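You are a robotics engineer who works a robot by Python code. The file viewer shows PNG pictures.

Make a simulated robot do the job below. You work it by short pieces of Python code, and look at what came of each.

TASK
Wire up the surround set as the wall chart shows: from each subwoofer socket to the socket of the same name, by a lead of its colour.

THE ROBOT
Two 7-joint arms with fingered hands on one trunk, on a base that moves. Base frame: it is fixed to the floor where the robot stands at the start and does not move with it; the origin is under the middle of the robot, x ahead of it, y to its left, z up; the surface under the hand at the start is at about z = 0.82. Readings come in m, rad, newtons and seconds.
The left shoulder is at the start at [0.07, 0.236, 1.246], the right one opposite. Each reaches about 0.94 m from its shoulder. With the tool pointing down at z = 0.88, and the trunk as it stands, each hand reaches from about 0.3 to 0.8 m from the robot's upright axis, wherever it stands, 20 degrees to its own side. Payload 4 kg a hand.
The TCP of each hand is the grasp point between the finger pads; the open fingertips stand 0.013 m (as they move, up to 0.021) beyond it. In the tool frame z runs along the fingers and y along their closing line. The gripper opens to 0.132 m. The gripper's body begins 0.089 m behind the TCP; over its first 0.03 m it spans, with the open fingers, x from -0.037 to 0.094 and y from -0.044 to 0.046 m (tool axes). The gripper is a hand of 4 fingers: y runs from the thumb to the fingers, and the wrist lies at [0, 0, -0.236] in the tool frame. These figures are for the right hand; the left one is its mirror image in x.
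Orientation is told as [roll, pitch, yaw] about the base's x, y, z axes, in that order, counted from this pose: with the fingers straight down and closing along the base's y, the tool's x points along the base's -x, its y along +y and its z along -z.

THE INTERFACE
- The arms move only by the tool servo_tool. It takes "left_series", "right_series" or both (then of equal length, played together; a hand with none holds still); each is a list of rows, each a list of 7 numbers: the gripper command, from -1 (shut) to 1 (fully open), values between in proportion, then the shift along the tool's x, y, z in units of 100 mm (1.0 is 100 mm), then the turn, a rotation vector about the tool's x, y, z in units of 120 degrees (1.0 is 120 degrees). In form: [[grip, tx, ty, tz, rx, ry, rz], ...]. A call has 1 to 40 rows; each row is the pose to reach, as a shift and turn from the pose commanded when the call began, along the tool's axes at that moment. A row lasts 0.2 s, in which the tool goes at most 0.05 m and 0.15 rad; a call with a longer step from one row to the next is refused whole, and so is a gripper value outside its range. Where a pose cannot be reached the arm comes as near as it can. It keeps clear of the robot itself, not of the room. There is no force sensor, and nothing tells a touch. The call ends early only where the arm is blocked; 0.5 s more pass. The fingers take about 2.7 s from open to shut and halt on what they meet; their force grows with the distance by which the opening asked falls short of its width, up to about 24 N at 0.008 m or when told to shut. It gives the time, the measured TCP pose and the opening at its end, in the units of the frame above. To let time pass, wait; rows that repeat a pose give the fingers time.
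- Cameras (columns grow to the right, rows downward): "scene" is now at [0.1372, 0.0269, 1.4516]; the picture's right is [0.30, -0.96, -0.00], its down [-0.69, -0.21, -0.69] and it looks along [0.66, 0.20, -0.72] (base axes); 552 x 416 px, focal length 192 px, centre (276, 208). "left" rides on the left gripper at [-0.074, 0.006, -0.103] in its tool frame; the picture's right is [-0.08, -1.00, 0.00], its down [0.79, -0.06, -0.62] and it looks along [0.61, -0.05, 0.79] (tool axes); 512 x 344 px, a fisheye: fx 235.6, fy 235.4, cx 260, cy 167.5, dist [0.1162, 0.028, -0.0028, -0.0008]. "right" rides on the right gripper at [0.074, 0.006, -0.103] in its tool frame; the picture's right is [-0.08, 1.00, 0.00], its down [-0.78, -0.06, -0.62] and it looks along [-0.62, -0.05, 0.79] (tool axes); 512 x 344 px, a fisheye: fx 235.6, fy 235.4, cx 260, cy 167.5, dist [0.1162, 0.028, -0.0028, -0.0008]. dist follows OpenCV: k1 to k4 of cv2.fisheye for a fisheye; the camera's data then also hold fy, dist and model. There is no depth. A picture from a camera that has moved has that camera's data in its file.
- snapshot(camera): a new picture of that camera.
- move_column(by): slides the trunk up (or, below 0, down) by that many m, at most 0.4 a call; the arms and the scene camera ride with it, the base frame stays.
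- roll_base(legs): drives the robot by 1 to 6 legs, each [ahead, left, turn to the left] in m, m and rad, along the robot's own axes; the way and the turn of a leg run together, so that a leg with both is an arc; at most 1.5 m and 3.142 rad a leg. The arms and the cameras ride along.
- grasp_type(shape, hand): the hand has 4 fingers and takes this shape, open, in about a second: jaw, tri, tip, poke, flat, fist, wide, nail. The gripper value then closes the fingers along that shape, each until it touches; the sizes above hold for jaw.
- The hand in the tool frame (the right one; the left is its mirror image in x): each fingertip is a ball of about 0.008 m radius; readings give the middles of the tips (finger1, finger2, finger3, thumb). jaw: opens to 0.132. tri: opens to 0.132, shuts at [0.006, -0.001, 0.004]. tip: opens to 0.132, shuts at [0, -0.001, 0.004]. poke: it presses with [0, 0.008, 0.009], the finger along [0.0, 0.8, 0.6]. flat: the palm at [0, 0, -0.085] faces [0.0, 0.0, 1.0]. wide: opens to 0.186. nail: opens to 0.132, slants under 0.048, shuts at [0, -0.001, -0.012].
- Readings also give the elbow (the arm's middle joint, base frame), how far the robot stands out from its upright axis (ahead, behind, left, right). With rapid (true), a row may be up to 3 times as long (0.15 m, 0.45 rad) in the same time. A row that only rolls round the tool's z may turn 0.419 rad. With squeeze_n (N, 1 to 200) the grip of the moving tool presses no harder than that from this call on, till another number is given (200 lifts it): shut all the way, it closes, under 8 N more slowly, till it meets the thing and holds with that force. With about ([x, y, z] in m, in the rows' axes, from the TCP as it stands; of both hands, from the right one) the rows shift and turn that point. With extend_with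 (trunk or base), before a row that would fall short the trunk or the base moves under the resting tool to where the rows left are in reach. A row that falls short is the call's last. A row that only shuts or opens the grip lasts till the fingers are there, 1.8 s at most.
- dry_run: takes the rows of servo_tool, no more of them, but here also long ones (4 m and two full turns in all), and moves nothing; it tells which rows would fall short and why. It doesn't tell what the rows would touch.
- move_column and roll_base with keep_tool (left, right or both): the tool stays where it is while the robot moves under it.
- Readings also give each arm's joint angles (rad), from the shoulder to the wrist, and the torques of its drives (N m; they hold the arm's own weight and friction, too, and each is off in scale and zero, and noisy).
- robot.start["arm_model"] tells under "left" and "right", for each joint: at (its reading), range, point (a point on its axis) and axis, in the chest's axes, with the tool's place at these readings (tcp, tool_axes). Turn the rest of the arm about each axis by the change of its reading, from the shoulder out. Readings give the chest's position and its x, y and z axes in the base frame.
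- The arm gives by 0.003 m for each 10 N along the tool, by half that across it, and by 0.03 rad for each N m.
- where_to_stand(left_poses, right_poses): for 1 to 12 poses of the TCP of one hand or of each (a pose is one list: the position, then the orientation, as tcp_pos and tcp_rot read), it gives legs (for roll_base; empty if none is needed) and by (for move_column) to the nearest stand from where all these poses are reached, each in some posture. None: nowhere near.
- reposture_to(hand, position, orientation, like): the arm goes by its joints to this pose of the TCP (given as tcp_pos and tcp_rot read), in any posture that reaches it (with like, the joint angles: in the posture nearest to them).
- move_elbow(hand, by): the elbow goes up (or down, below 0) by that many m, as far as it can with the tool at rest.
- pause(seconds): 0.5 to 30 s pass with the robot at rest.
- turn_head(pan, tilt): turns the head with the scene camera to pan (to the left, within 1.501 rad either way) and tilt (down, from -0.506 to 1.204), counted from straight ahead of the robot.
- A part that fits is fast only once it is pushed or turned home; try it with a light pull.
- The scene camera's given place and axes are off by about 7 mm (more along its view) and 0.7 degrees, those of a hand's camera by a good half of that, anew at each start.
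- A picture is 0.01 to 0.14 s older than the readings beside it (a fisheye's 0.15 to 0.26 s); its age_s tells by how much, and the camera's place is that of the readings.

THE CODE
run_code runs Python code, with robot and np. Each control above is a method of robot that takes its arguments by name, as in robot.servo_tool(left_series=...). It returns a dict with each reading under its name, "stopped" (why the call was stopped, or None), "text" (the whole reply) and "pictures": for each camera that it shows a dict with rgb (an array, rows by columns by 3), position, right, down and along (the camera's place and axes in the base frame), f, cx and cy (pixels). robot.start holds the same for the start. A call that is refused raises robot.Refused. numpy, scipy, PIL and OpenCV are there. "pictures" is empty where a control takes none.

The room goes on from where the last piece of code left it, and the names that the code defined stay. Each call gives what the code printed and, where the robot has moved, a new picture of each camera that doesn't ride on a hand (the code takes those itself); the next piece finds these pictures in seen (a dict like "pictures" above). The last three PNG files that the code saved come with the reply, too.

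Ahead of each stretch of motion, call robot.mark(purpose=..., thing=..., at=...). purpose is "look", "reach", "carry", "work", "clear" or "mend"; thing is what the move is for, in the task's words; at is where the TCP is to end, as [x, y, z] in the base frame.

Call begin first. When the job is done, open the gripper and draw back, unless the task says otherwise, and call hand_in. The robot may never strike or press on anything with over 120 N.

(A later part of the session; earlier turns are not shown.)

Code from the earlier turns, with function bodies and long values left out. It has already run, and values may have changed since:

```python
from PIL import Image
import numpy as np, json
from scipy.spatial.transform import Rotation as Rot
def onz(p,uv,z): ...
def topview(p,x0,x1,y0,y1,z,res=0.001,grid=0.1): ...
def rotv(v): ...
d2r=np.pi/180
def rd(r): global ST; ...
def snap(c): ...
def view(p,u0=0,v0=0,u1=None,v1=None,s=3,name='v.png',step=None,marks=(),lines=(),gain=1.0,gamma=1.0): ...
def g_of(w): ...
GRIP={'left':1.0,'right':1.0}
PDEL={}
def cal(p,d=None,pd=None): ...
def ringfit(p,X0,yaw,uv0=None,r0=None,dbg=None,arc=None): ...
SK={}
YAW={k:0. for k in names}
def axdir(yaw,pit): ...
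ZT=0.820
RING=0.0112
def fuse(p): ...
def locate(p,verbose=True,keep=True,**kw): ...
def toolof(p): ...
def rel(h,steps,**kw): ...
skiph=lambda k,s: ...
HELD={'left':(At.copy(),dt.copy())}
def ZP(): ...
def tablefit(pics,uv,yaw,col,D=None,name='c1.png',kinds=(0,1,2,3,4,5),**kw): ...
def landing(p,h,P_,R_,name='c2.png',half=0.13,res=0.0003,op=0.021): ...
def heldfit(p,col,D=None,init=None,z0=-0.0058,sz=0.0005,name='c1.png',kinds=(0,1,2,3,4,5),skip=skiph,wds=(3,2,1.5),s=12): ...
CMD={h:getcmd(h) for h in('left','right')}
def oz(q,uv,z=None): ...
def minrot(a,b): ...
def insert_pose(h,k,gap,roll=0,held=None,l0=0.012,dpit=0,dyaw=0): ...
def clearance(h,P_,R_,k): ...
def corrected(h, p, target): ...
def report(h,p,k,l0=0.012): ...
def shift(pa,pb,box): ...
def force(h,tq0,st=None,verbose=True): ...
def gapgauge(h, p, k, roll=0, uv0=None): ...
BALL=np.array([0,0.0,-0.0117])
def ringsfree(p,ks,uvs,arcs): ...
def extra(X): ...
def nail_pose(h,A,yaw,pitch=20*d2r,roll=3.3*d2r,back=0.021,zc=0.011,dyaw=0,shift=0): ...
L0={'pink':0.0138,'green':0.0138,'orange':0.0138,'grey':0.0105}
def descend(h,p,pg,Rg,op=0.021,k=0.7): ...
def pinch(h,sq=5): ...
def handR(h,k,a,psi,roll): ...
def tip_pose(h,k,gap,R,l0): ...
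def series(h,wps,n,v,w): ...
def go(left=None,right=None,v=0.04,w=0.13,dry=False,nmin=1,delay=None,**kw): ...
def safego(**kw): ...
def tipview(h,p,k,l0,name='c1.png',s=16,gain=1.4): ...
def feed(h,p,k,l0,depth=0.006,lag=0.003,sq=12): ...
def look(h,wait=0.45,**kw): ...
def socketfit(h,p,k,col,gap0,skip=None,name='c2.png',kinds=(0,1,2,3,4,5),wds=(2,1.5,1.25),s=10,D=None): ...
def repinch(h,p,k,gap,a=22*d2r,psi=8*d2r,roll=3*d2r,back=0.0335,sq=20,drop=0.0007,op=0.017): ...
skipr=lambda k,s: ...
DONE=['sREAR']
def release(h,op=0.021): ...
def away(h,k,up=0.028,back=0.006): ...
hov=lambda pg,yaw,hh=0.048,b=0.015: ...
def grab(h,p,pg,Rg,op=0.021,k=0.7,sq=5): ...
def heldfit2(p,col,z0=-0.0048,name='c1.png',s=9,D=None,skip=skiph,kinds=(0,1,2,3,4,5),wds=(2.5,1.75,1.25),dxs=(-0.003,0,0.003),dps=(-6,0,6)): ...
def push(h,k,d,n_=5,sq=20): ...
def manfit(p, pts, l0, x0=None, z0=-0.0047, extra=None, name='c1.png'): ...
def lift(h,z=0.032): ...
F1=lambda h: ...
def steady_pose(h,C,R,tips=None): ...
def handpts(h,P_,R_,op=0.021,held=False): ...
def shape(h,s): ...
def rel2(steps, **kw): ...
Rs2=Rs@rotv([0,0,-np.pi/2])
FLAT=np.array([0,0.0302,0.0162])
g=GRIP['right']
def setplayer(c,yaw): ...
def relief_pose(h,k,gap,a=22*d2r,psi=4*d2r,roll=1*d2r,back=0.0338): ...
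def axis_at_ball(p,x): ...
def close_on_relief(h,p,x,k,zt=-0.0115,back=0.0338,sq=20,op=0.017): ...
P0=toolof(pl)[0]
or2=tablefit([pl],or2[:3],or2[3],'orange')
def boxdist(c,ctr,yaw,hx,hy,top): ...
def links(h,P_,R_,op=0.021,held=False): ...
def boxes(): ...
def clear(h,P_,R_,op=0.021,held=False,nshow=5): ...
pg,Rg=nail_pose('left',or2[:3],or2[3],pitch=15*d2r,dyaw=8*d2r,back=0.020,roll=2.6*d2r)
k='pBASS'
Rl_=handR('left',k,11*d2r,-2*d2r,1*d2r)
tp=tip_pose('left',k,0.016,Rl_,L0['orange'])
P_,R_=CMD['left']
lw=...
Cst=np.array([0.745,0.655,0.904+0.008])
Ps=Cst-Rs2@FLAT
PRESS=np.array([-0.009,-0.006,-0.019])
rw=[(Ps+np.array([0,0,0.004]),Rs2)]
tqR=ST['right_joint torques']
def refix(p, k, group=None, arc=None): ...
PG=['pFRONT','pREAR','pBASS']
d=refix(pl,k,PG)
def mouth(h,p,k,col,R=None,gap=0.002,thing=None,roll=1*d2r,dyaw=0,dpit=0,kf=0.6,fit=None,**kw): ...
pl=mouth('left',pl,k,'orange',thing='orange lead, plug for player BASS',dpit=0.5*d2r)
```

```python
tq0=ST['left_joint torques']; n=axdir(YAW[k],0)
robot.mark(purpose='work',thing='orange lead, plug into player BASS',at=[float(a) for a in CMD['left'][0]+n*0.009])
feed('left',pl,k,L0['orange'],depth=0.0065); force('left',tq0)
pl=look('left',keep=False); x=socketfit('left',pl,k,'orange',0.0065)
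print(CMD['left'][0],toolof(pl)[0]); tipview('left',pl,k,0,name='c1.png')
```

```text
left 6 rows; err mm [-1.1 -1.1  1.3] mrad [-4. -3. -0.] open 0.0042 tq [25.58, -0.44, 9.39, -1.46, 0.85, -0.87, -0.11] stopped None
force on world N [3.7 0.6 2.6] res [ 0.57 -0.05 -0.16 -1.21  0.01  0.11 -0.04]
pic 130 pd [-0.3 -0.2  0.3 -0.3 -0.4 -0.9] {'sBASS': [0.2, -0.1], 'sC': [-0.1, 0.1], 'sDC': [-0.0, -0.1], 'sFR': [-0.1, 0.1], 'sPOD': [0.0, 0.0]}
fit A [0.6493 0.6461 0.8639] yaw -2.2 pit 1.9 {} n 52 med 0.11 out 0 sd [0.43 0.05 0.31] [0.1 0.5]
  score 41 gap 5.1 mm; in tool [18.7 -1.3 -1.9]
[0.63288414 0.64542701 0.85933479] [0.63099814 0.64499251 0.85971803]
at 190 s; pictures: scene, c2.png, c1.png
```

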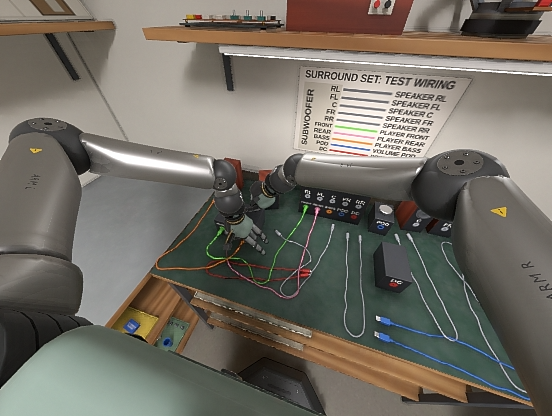

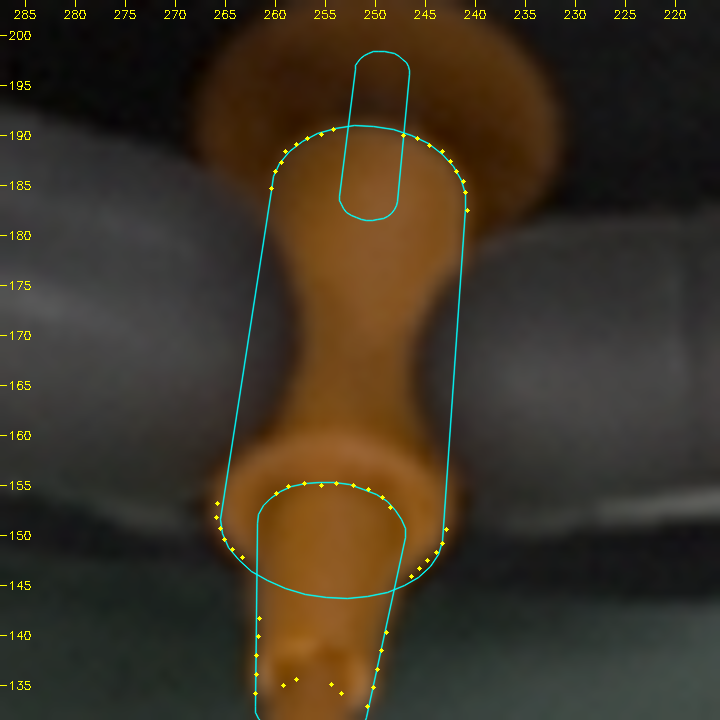

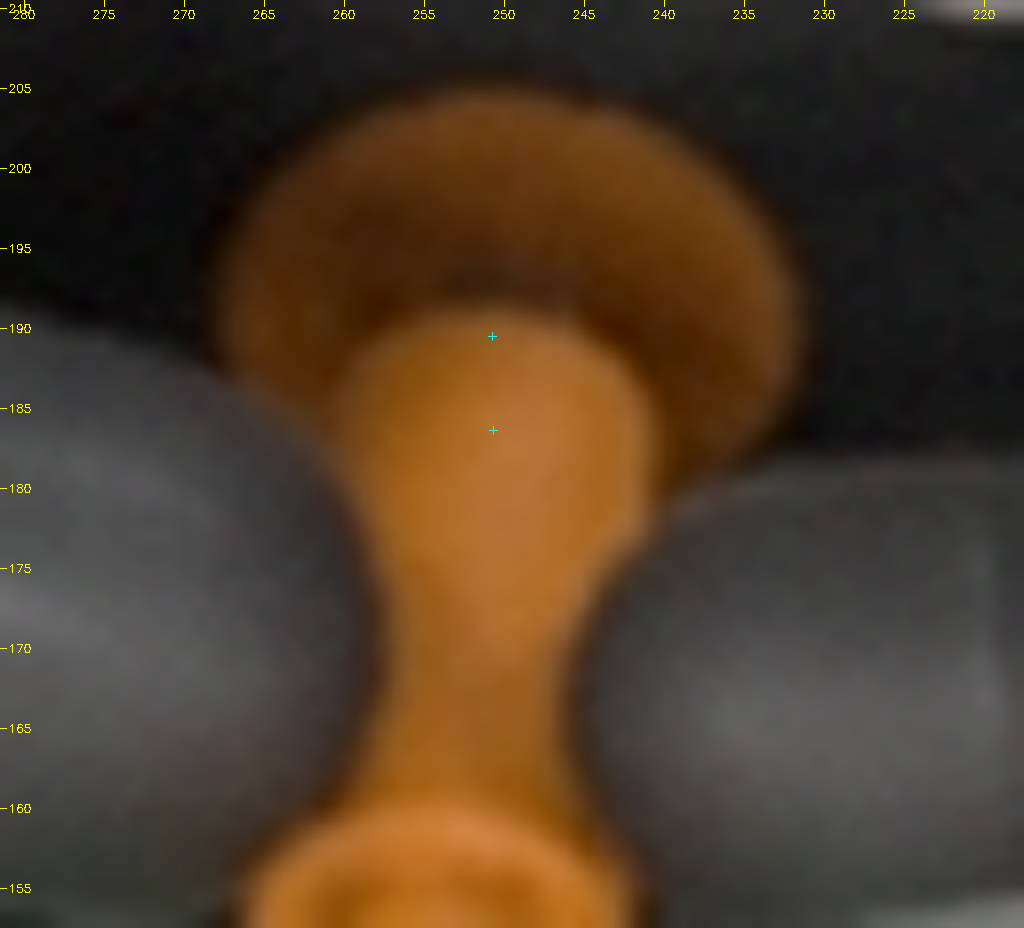

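```python
def to_relief(h,p,k,gap,a=18*d2r,psi=3*d2r,roll=1*d2r,back=0.0338,up=0.0003,op=0.017):
    n=axdir(YAW[k],0); P_,R_=toolof(p); c0,Rc=CMD[h]; Rn=handR(h,k,a,psi,roll)
    Pn=SK[k]-n*(gap+back)-Rn@BALL-Rn[:,2]*up
    off=P_-c0; load=-(off@n); latoff=off-(off@n)*n
    Pn=Pn-0.4*latoff; Rcn=Rn@R_.T@Rc; rv=Rot.from_matrix(Rcn@Rc.T).as_rotvec(); g=g_of(op)
    m=max(2,int(np.ceil(np.linalg.norm(rv)/0.11))); u=-n*max(load,0); st=[(g,u),(g,u)]
    for j in range(1,m+1):
        f=j/m; Rj=rotv(rv*f)@Rc; b0=c0+u+Rc@BALL; b1=Pn+Rcn@BALL; db=b1-b0; ax=(db@n)*n
        st.append((g,b0+ax*min(1,f*1.25)+(db-ax)*f**1.5-Rj@BALL-c0,rv*f))
    return rel(h,st,squeeze_n=20)
noskip=lambda k_,s:False
def seat(h,p,k,col,gap,D=0.017,thing=None,other=None,**kw):
    global tq0,P0
    n=axdir(YAW[k],0)
    robot.mark(purpose='work',thing=thing,at=[float(a) for a in SK[k]-n*0.03])
    to_relief(h,p,k,gap,**kw)
    p=look(h,keep=False); x=socketfit(h,p,k,col,gap,skip=noskip,name='v.png')
    ax,bk=axis_at_ball(p,x)
    if abs(ax[2]+0.0117)>0.005 or abs(bk-0.0338)>0.005: print('unexpected'); return p
    close_on_relief(h,p,x,k,zt=-0.0123,back=0.033); tq0=ST[h+'_joint torques']
    p=look(h,keep=False); x=socketfit(h,p,k,col,gap,skip=skipr,name='c1.png'); P0=toolof(p)[0]; ax,bk=axis_at_ball(p,x)
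    if abs(ax[2]+0.0117)>0.0025: print('off centre'); return p
    st={h:[(-1,n*D*f) for f in(0.18,0.36,0.54,0.72,0.88,1)]}
    if other: st[other[0]]=[(GRIP[other[0]],np.array(other[1])*f) for f in(0.15,0.3,0.5,0.7,0.85,1)]
    rel2(st,squeeze_n=20); force(h,tq0)
    p=look(h,keep=False); x=socketfit(h,p,k,col,0.000,skip=skipr); axis_at_ball(p,x); P_,R_=toolof(p)
    print('travel',((P_-P0)*1000).round(1),'ball from face %.1f'%((SK[k]-P_-R_@BALL)@n*1000)); return p
pl=seat('left',pl,k,'orange',0.0057,D=0.018,thing='orange lead, press plug home in player BASS',other=('right',-n*0.005),a=14*d2r,psi=0)
force('right',tqR)
```

```text
left 4 rows; err mm [-1.1  1.6  1.2] mrad [ 2.  0. -3.] open 0.017 tq [21.77, -0.53, 7.59, 1.32, 0.53, -0.1, -0.16] stopped None
pic 131 pd [ 0.1 -0.8 -0.5 -1.5  0.   1.5] {'sC': [0.0, -0.0], 'sDC': [-0.0, 0.1], 'sFR': [0.1, 0.1], 'sPOD': [-0.0, 0.0], 'sRR': [0.1, 0.1], 'pBASS': [-0.3, -0.3]}
fit A [0.6451 0.647  0.8654] yaw -2.8 pit -0.3 {} n 79 med 0.13 out 0 sd [0.47 0.05 0.24] [0.1 0.3]
  score 63 gap 9.3 mm; in tool [29.9  0.7 -4.7]
axis at ball plane [  0.    0.3 -12.2] ball behind shoulder 30.7
axis at ball plane [  0.    0.3 -12.2] ball behind shoulder 30.7
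shift [-2.3 -0.8 -0. ]
left 2 rows; err mm [-1.3  0.1  0.4] mrad [ 2.  2. -3.] open 0.0006 tq [21.54, -0.46, 7.81, 1.72, 0.47, -0.3, -0.15] stopped None
pic 132 pd [-0.2 -0.2  0.2 -1.  -0.7 -0.5] {'sC': [-0.0, -0.0], 'sDC': [-0.0, 0.0], 'sFR': [-0.0, 0.0], 'sPOD': [0.0, 0.0], 'sRR': [-0.1, 0.0], 'pBASS': [-0.0, -0.1]}
fit A [0.6457 0.6468 0.8653] yaw -2.8 pit -0.5 {} n 48 med 0.17 out 0 sd [0.71 0.06 0.34] [0.2 0.4]
  score 35 gap 8.7 mm; in tool [33.7 -0.1 -3.9]
axis at ball plane [  0.   -0.5 -12.5] ball behind shoulder 34.5
left 6 rows; err mm [-9.9  0.8 -1.1] open 0.001 stopped None
right 6 rows; err mm [ 9.3 -2.4 17.1] open 0.0001 stopped None
force on world N [19.5  0.1 -0.4] res [ 2.67  0.32 -0.15 -3.32  0.03  0.35  0.05]
pic 133 pd [-0.2 -0.3  0.3 -0.5 -0.5 -0.8] {'sC': [-0.1, 0.0], 'sDC': [0.0, 0.0], 'sFR': [-0.0, 0.0], 'sPOD': [0.0, -0.0], 'sRR': [0.0, 0.0]}
fit A [0.6524 0.6469 0.8652] yaw -2.3 pit -0.8 {} n 39 med 0.15 out 0 sd [0.73 0.06 0.32] [0.2 0.6]
  score 26 gap 2.0 mm; in tool [31.6 -0.6 -6.1]
axis at ball plane [  0.   -0.5 -14.2] ball behind shoulder 32.0
travel [ 9.1 -0.4 -1.6] ball from face 34.0
force on world N [-11.8   3.4 -28.3] res [-0.36  1.54 -0.49  0.9   0.09 -0.02  0.33]
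at 194 s; pictures: scene, v.png, c1.png, c2.png
```

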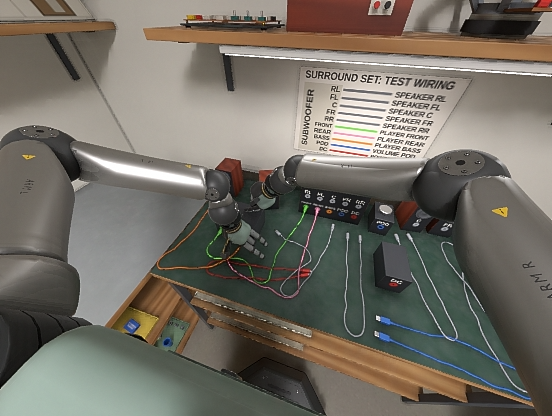

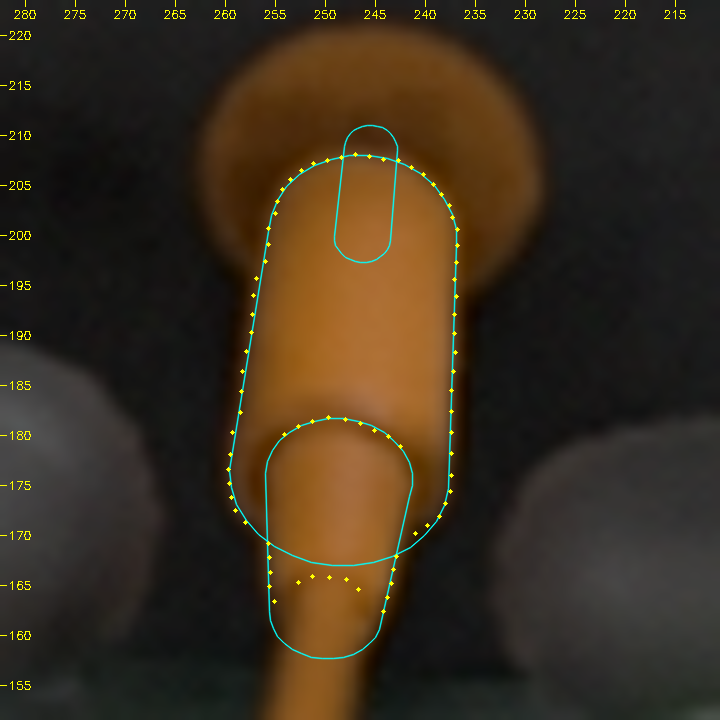

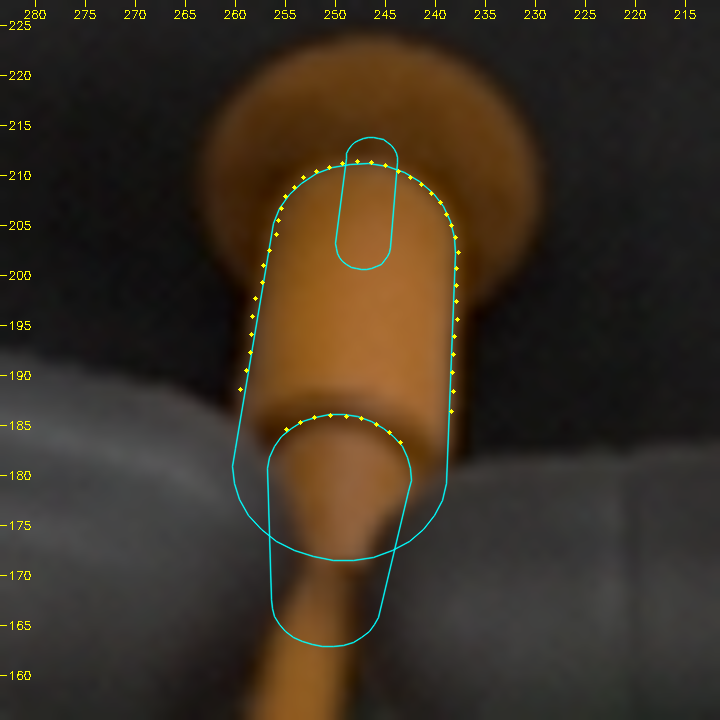

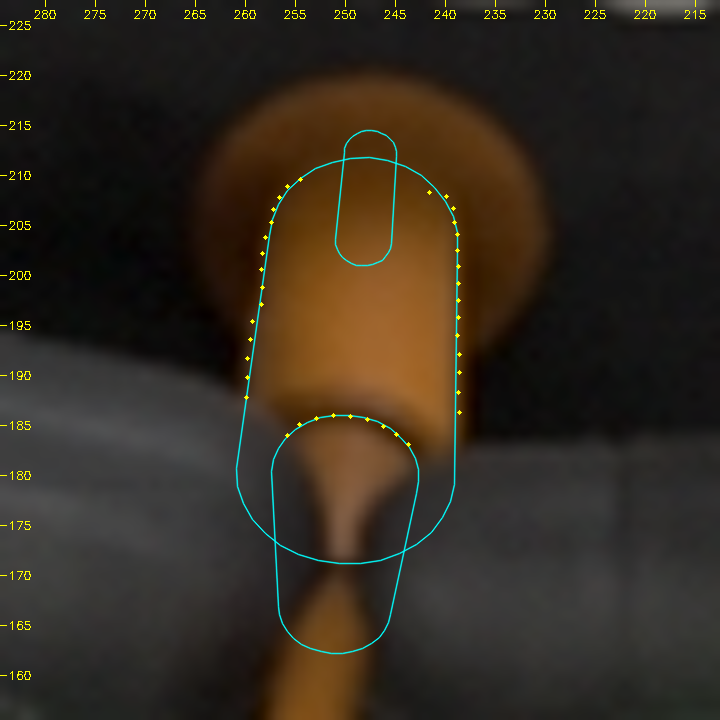

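```python
def confirm(h,p,k,col,extra=0.0025,pull=0.0045,other=None,thing=None):
    n=axdir(YAW[k],0); P1=toolof(p)[0]
    if extra:
        rel(h,[(-1,n*extra*0.55),(-1,n*extra)],squeeze_n=20); force(h,tq0)
        p2=look(h,keep=False); print('more travel',((toolof(p2)[0]-P1)*1000).round(1))
        x=socketfit(h,p2,k,col,0.000,skip=skipr,name='c1.png'); axis_at_ball(p2,x); p=p2
    P_=toolof(p)[0]; back=(CMD[h][0]-P_)@n+pull+0.0025
    robot.mark(purpose='work',thing=thing,at=[float(a) for a in P_])
    st={h:[(-1,-n*back*f) for f in(0.4,0.8,1)]}
    if other: st[other[0]]=[(GRIP[other[0]],np.array(other[1])*f) for f in(0.4,0.8,1)]
    rel2(st,squeeze_n=20); force(h,tq0)
    p=look(h,keep=False); x=socketfit(h,p,k,col,0.000,skip=skipr); axis_at_ball(p,x); return p
pl=confirm('left',pl,k,'orange',other=('right',n*0.008),thing='orange lead, light pull on the plug in player BASS'); force('right',tqR)
ps=locate(snap('scene'),keep=False)
im=topview(cal(ps),0.43,0.95,0.15,0.93,ZT+0.003,0.0007,0.05); Image.fromarray(np.clip(255*(im/255.)**0.75,0,255).astype(np.uint8)).save('v.png')
```

```text
left 2 rows; err mm [-9.1  1.  -1.1] mrad [ 2.  7. -9.] open 0.0014 tq [32.67, -0.98, 14.22, -10.15, 3.23, -4.18, -0.1] stopped None
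left cmd [0.6359 0.6456 0.8533] [0.0145 0.2415 3.1106] res 0.0009 meas [0.6268, 0.6471, 0.8519] [0.012, 0.234, 3.102] 1.2
force on world N [21.1 -0.2 -0.2] res [ 3.06 -0.24  0.05 -4.49  0.02  0.45  0.05]
pic 134 pd [-0.7 -0.5  0.2 -0.4 -0.3 -2.8] {'sC': [-0.1, 0.0], 'sDC': [-0.0, -0.1], 'sFR': [-0.1, 0.0], 'sPOD': [0.1, -0.1], 'sRR': [-0.1, 0.1]}
more travel [ 2.9 -1.   0. ]
fit A [0.6542 0.6461 0.8651] yaw -1.8 pit -1.0 {} n 38 med 0.14 out 0 sd [0.7  0.06 0.31] [0.2 0.6]
  score 29 gap 0.2 mm; in tool [30.5 -0.8 -6.3]
axis at ball plane [  0.   -0.4 -14.2] ball behind shoulder 30.8
left 3 rows; err mm [ 3.6 -0.4  0.4] open 0.0 stopped None
right 3 rows; err mm [ 2.8 -0.6 17.4] open 0.0001 stopped None
force on world N [-7.4  1.   3.8] res [ 0.03 -0.62 -0.03  0.08 -0.01 -0.02  0.06]
pic 135 pd [-0.4  0.6  0.5 -0.1 -0.7 -1.1] {'sC': [-0.1, 0.0], 'sDC': [0.0, -0.0], 'sFR': [-0.1, 0.1], 'sPOD': [0.0, -0.1], 'sRR': [-0.1, 0.0], 'pBASS': [0.2, 0.1]}
fit A [0.6528 0.6463 0.8652] yaw -1.7 pit -2.8 {} n 42 med 0.15 out 0 sd [0.71 0.06 0.34] [0.2 0.4]
  score 31 gap 1.6 mm; in tool [31.9 -0.6 -3.3]
axis at ball plane [  0.   -0.4 -13. ] ball behind shoulder 33.0
force on world N [  2.2   5.2 -31.2] res [ 0.67  0.72 -0.81  0.72  0.07 -0.01  0.06]
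pic 136 no rings
at 196 s; pictures: scene, c1.png, c2.png, v.png
```

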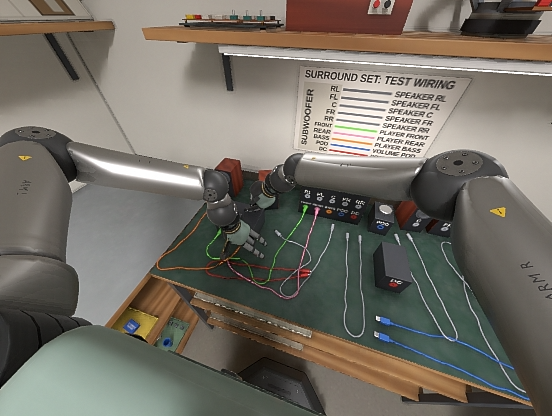

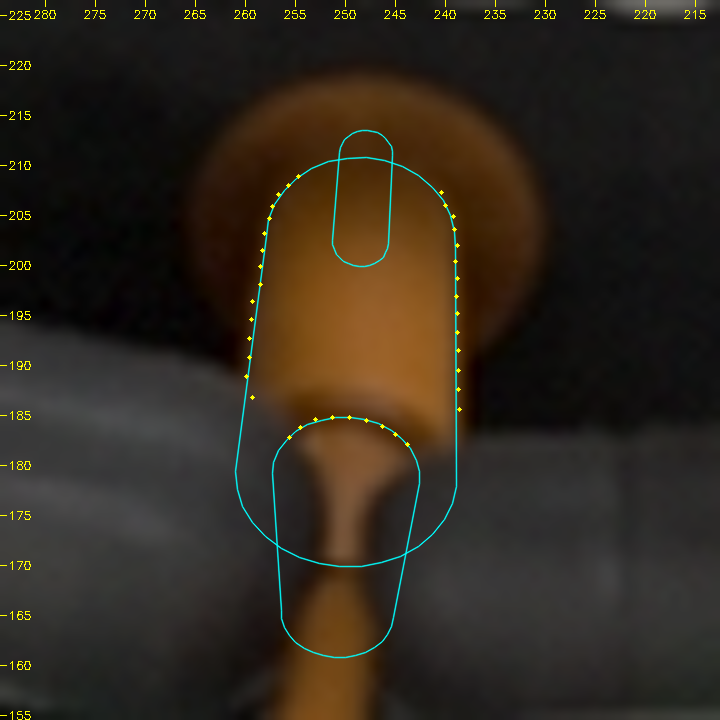

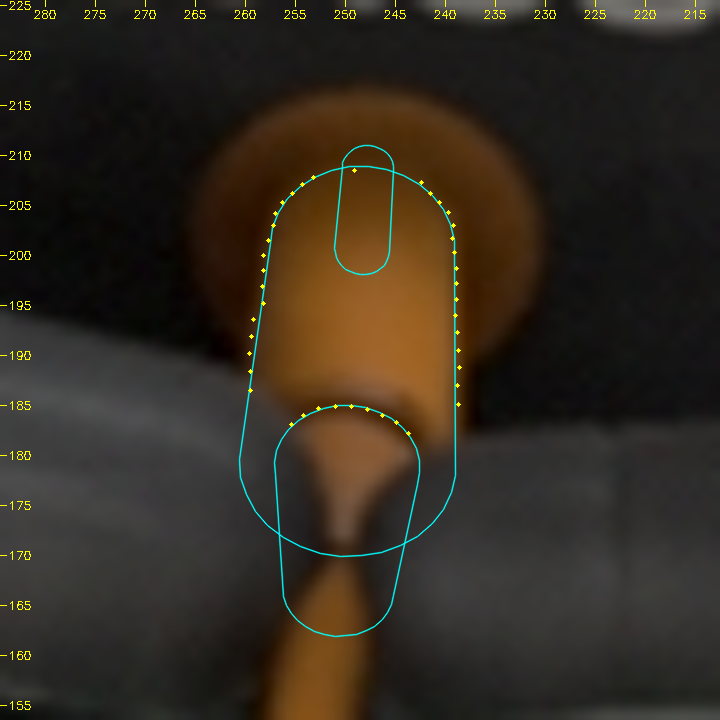

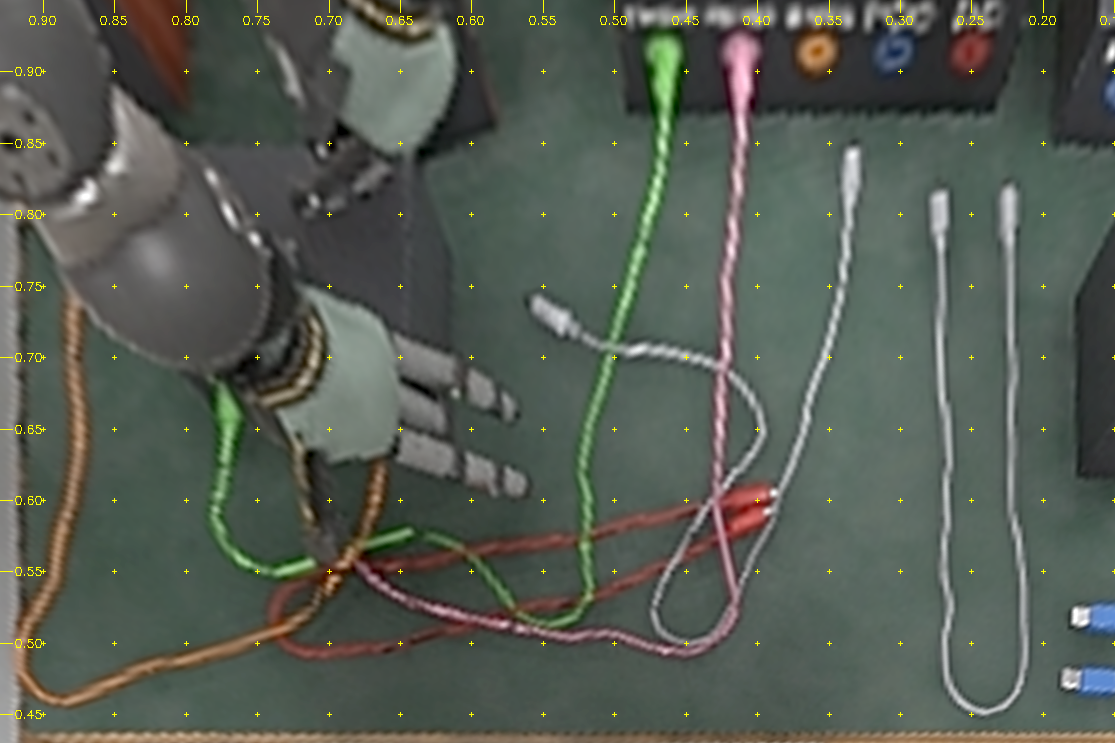

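```python
DONE.append('pBASS')
robot.mark(purpose='clear',thing='orange lead, plug in player BASS, and the player',at=[0.62,0.10,1.05])
rel2({'left':[(g_of(0.019),n*0.003)]*2,'right':[(g,(0.002,0.003,0.012)),(g,(0.002,0.003,0.03))]})
g1b=np.array([0.843,0.335,ZT+0.006,2*d2r,0])
pg,Rg=nail_pose('left',g1b[:3],g1b[3],pitch=11*d2r,roll=5*d2r,dyaw=-6*d2r,back=0.023); ph=hov(pg,g1b[3],0.05,0.02)
aw=away('left',k,up=0.03)
lw=[aw,(aw[0]+np.array([0.0,-0.02,0.05]),aw[1]),(np.array([0.72,0.40,0.94]),Rg),(ph,Rg)]
Rp=rotv([0,0,-25*d2r])@Rs2
rw=[(CMD['right'][0]+np.array([-0.005,-0.03,0.04]),Rs2),(np.array([0.70,0.36,1.04]),Rs2),(np.array([0.64,0.05,1.05]),Rp)]
clear('left',ph,Rg); clear('left',pg,Rg)
r=go(left=lw,right=rw,dry=True,delay={'left':5})
```

```text
left 2 rows; err mm [-0.4  1.  -0.1] open 0.0194 stopped None
right 2 rows; err mm [-1.1 -2.3 -1.8] open 0.0001 stopped None
clear 
clear sBASS: body-25,-30,-105 27 f3 30 f3D 30
19 rows; every row is in reach
left
  least gap between hands 0.047
at 197 s; pictures: scene
```

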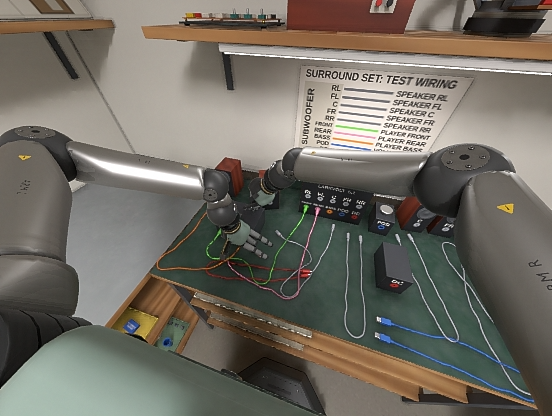

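```python
robot.mark(purpose='reach',thing='grey lead, plug for subwoofer RL',at=[float(a) for a in pg])
safego(left=lw,right=rw,delay={'left':5})
pl=look('left'); view(pl,s=2,name='v.png',gamma=0.8)
g1b=tablefit([pl],g1b[:3],g1b[3],'grey')
pg,Rg=nail_pose('left',g1b[:3],g1b[3],pitch=11*d2r,roll=5*d2r,dyaw=-6*d2r,back=0.023); landing(pl,'left',pg,Rg,op=0.019); print(ST['left_joint angles'])
```

```text
19 rows; every row is in reach
left
  least gap between hands 0.047
left 19 rows; err mm [ 0.5 -0.7  0.1] mrad [-1.  1. -1.] open 0.0207 tq [31.05, 0.36, 6.01, -3.15, 0.64, -0.08, -0.12] stopped None
right 19 rows; err mm [-2.3 -1.2  1.4] mrad [-3.  0. -0.] open 0.0001 tq [9.56, -10.73, 10.75, 0.38, 0.91, 0.49, 0.19] stopped None
pic 137 pd [-0.5 -0.1  0.7 -0.2 -0.5  0.3] {'C': [0.0, -0.0], 'sBASS': [-0.0, 0.1], 'sC': [-0.1, 0.1], 'sDC': [-0.2, -0.1], 'sFR': [-0.0, 0.1], 'sPOD': [0.0, 0.0], 'sRL': [0.1, -0.1]}
fit A [0.8401 0.3341 0.8252] yaw -3.8 pit 1.0 {} n 78 med 0.15 out 4 sd [0.33 0.06 0.28] [0.2 0.4]
bottoms mm: th 0.1  thD 6.7  thP 29.5  f2 3.2  f2D 12.5  f2P 39.1  f1 7.2  f1D 17.6  f3 15.9  f3D 26.3  f3P 50.7  f3K 85.1  cam 66.6  
[1.637, -0.126, -2.004, 0.904, -1.072, 0.201, 1.051]
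at 202 s; pictures: scene, v.png, c1.png, c2.png
```

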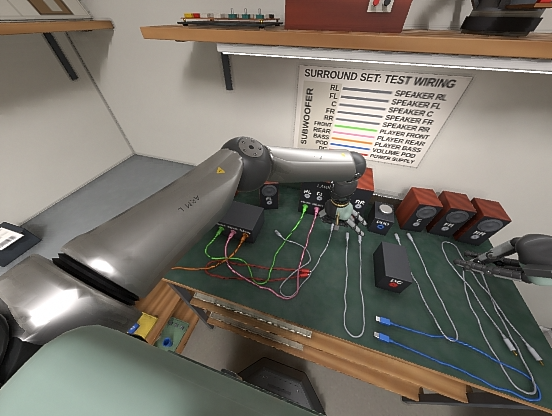

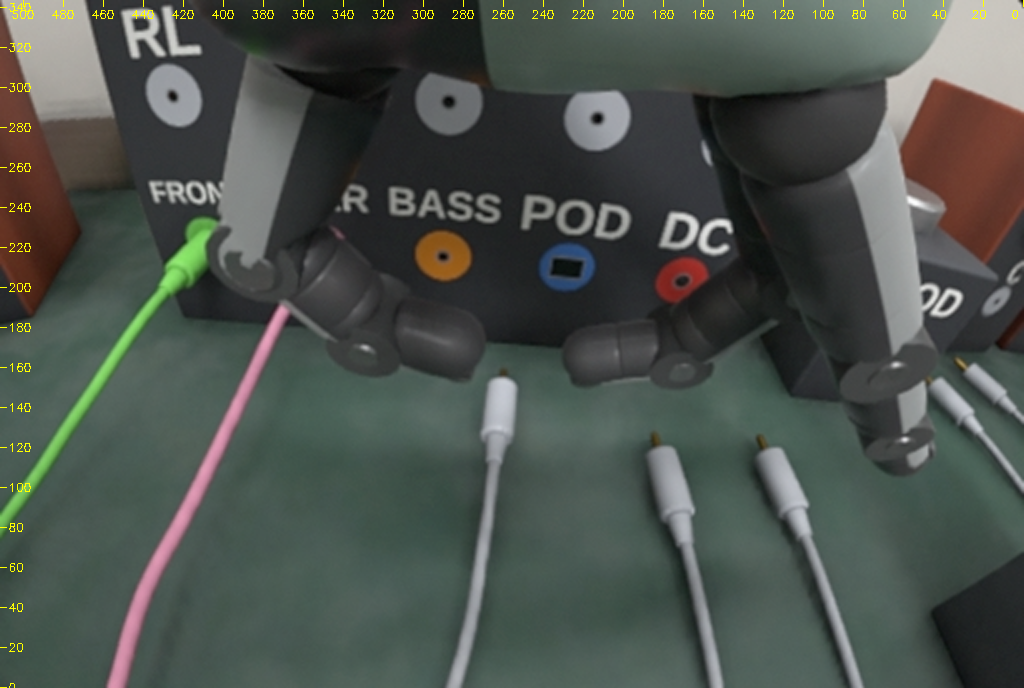

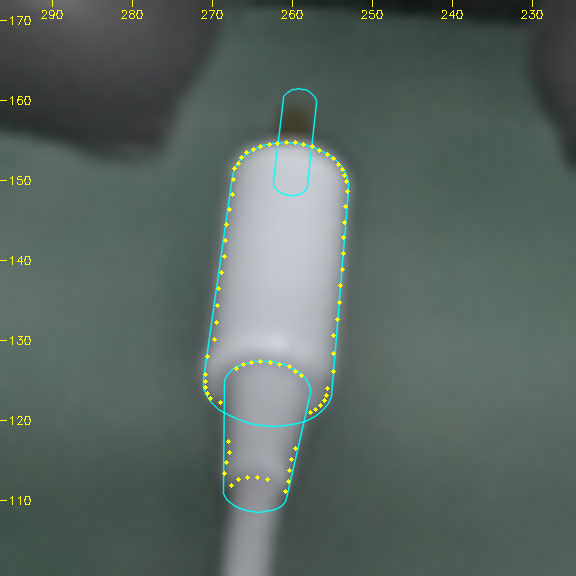

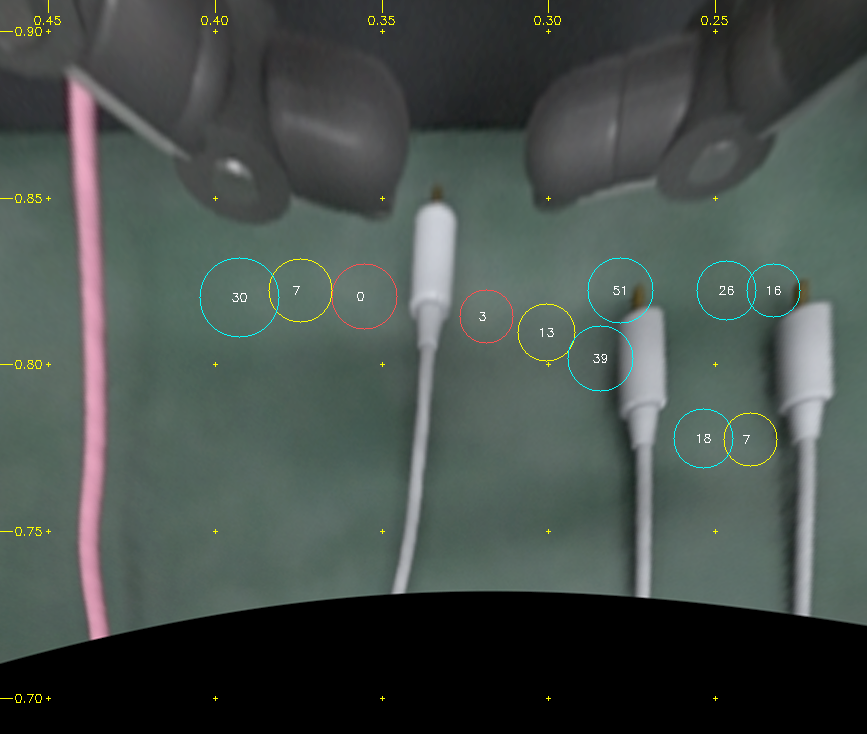

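```python
pg,Rg=nail_pose('left',g1b[:3],g1b[3],pitch=14*d2r,roll=3.8*d2r,dyaw=-7*d2r,back=0.0228)
robot.mark(purpose='reach',thing='grey lead, plug for subwoofer RL',at=[float(a) for a in pg])
grab('left',pl,pg,Rg,op=0.020)
robot.mark(purpose='carry',thing='grey lead, plug for subwoofer RL',at=[float(a) for a in pg+np.array([0,0,0.03])])
lift('left')
HELD['left']=(np.array([0.0205,-0.003,-0.001]),np.array([np.cos(12*d2r),-0.05,np.sin(12*d2r)]))
pl=look('left'); x=heldfit2(pl,'grey'); view(pl,s=2,name='v.png',gamma=0.8)
```

```text
left grab: err [ 0.1 -0.5  0.8] open 0.0065 stopped None [[-0.0233, 0.0952, -0.006], [0.0003, 0.0096, -0.011], [0.0231, 0.0894, -0.0022], [-0.0004, -0.0145, -0.013]]
left 3 rows; err mm [-0.4  0.1  0. ] mrad [ 1. -1. -6.] open 0.006 tq [31.19, 0.62, 6.05, -3.75, 0.51, -0.03, -0.11] stopped None
pic 138 pd [-0.1 -0.2 -1.2 -0.9  0.6  0.1] {'sBASS': [-0.1, 0.0], 'sFRONT': [0.0, 0.0], 'sPOD': [0.1, 0.0], 'sRL': [0.0, -0.1]}
held: score 32 of 45; in tool [21.9 -2.7 -0.7] rel pitch 10.1 yaw -3.5 axis at x=0 [ 0.  -1.4 -4.5]
at 206 s; pictures: scene, c1.png, v.png
```

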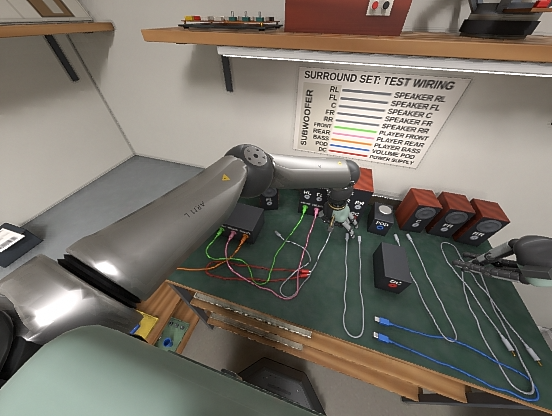

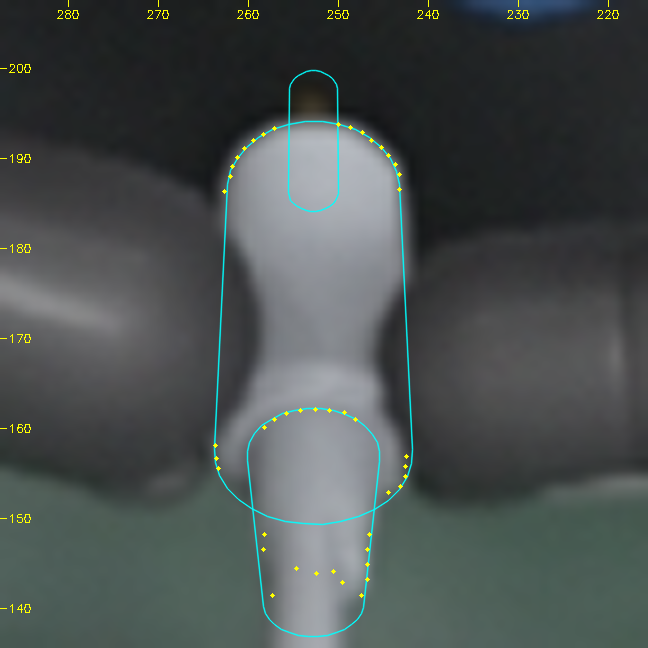

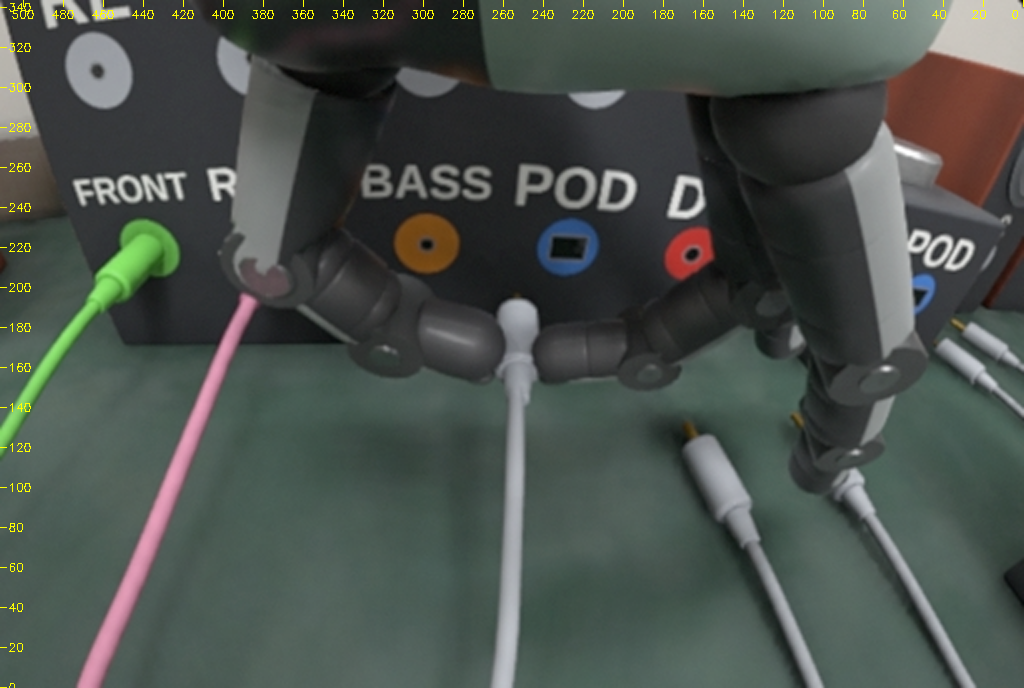

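```python
k='sRL'; n=axdir(YAW[k],0); L0['grey']=0.0102
tp=insert_pose('left',k,0.011,2*d2r,l0=L0['grey'],dpit=-1*d2r)
clear('left',*insert_pose('left',k,-0.005,2*d2r,l0=L0['grey']),0.0055,True)
P_,R_=CMD['left']
lw=[(P_+np.array([-0.002,0.005,0.045]),R_),(tp[0]+np.array([-0.012,-0.03,0.004]),tp[1]),tp]
robot.mark(purpose='carry',thing='grey lead, plug for subwoofer RL',at=[float(a) for a in tp[0]])
safego(left=lw,v=0.035)
pl=look('left'); x=heldfit2(pl,'grey'); report('left',pl,k,L0['grey']); tipview('left',pl,k,L0['grey'],name='c2.png'); print(CMD['left'][0],toolof(pl)[0])
```

```text
clear sBASS: f3 2 f3D 4 f3DP3 5
7 rows; every row is in reach
left
left 7 rows; err mm [-1.6 -1.3 -0.2] mrad [ 1. -0. -2.] open 0.006 tq [32.66, 1.2, 6.44, -4.05, 0.42, -0.01, -0.13] stopped None
pic 139 pd [ 0.2  0.3  0.4 -0.5 -0.6  0.2] {'FL': [-0.0, -0.0], 'sBASS': [0.0, 0.1], 'sRL': [0.1, 0.0], 'sRR': [-0.1, -0.0]}
held: score 29 of 48; in tool [21.8 -2.9 -1.7] rel pitch 7.9 yaw -3.4 axis at x=0 [ 0.  -1.6 -4.8]
tip - socket mm: depth -12.7 left -0.5 up 1.6 | axis yaw -0.1 pitch 1.2
[0.82920078 0.46077825 0.92038444] [0.82781791 0.46015442 0.92052908]
at 208 s; pictures: scene, c1.png, c2.png
```

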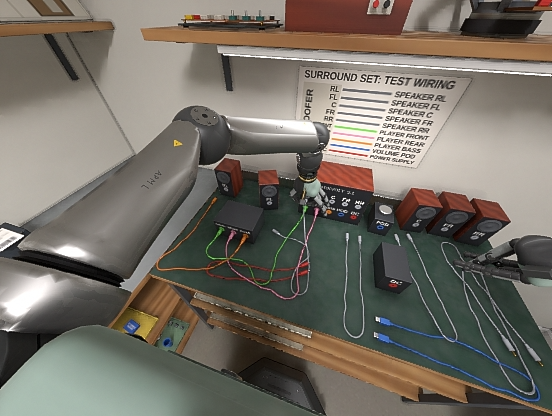

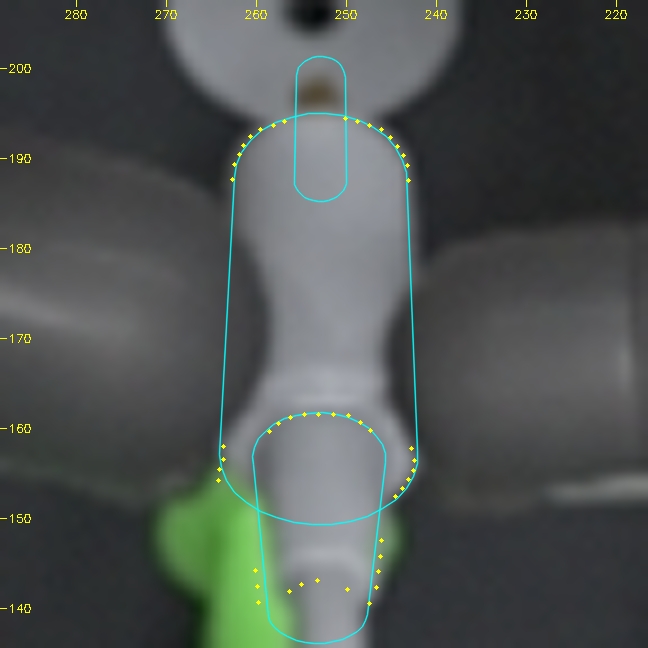

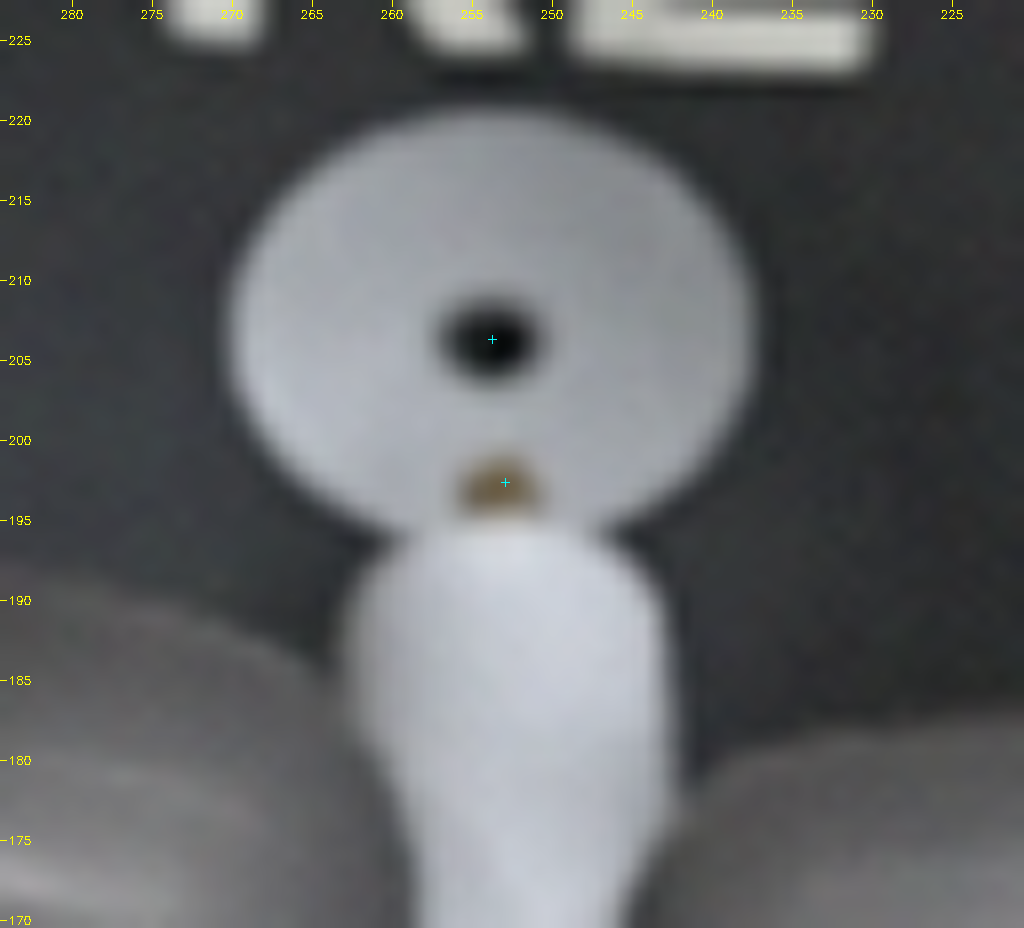

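```python
pl=mouth('left',pl,k,'grey',gap=0.0012,thing='grey lead, plug for subwoofer RL',roll=2*d2r,dpit=-0.3*d2r,kf=0.5)
```

```text
clear sBASS: f3 2 f3D 2 f3DP3 3
2 rows; every row is in reach
left
left 2 rows; err mm [-0.7 -1.  -0.2] mrad [-5. -2. -5.] open 0.006 tq [32.63, 1.2, 6.08, -4.09, 0.52, -0.02, -0.1] stopped None
pic 140 pd [-0.5  0.3  0.1  0.1  0.1  0.4] {'FL': [0.0, -0.1], 'sBASS': [-0.0, 0.1], 'sDC': [0.0, 0.0], 'sREAR': [0.1, 0.1], 'sRL': [0.0, -0.0], 'sRR': [-0.1, -0.1]}
held: score 26 of 50; in tool [21.8 -2.5 -1.6] rel pitch 7.6 yaw -2.9 axis at x=0 [ 0.  -1.4 -4.5]
tip - socket mm: depth -1.8 left -0.5 up -0.1 | axis yaw -0.6 pitch 0.1
[0.83989549 0.46090338 0.91967609] [0.83857065 0.46058885 0.91964179]
at 210 s; pictures: scene, c1.png, c2.png
```

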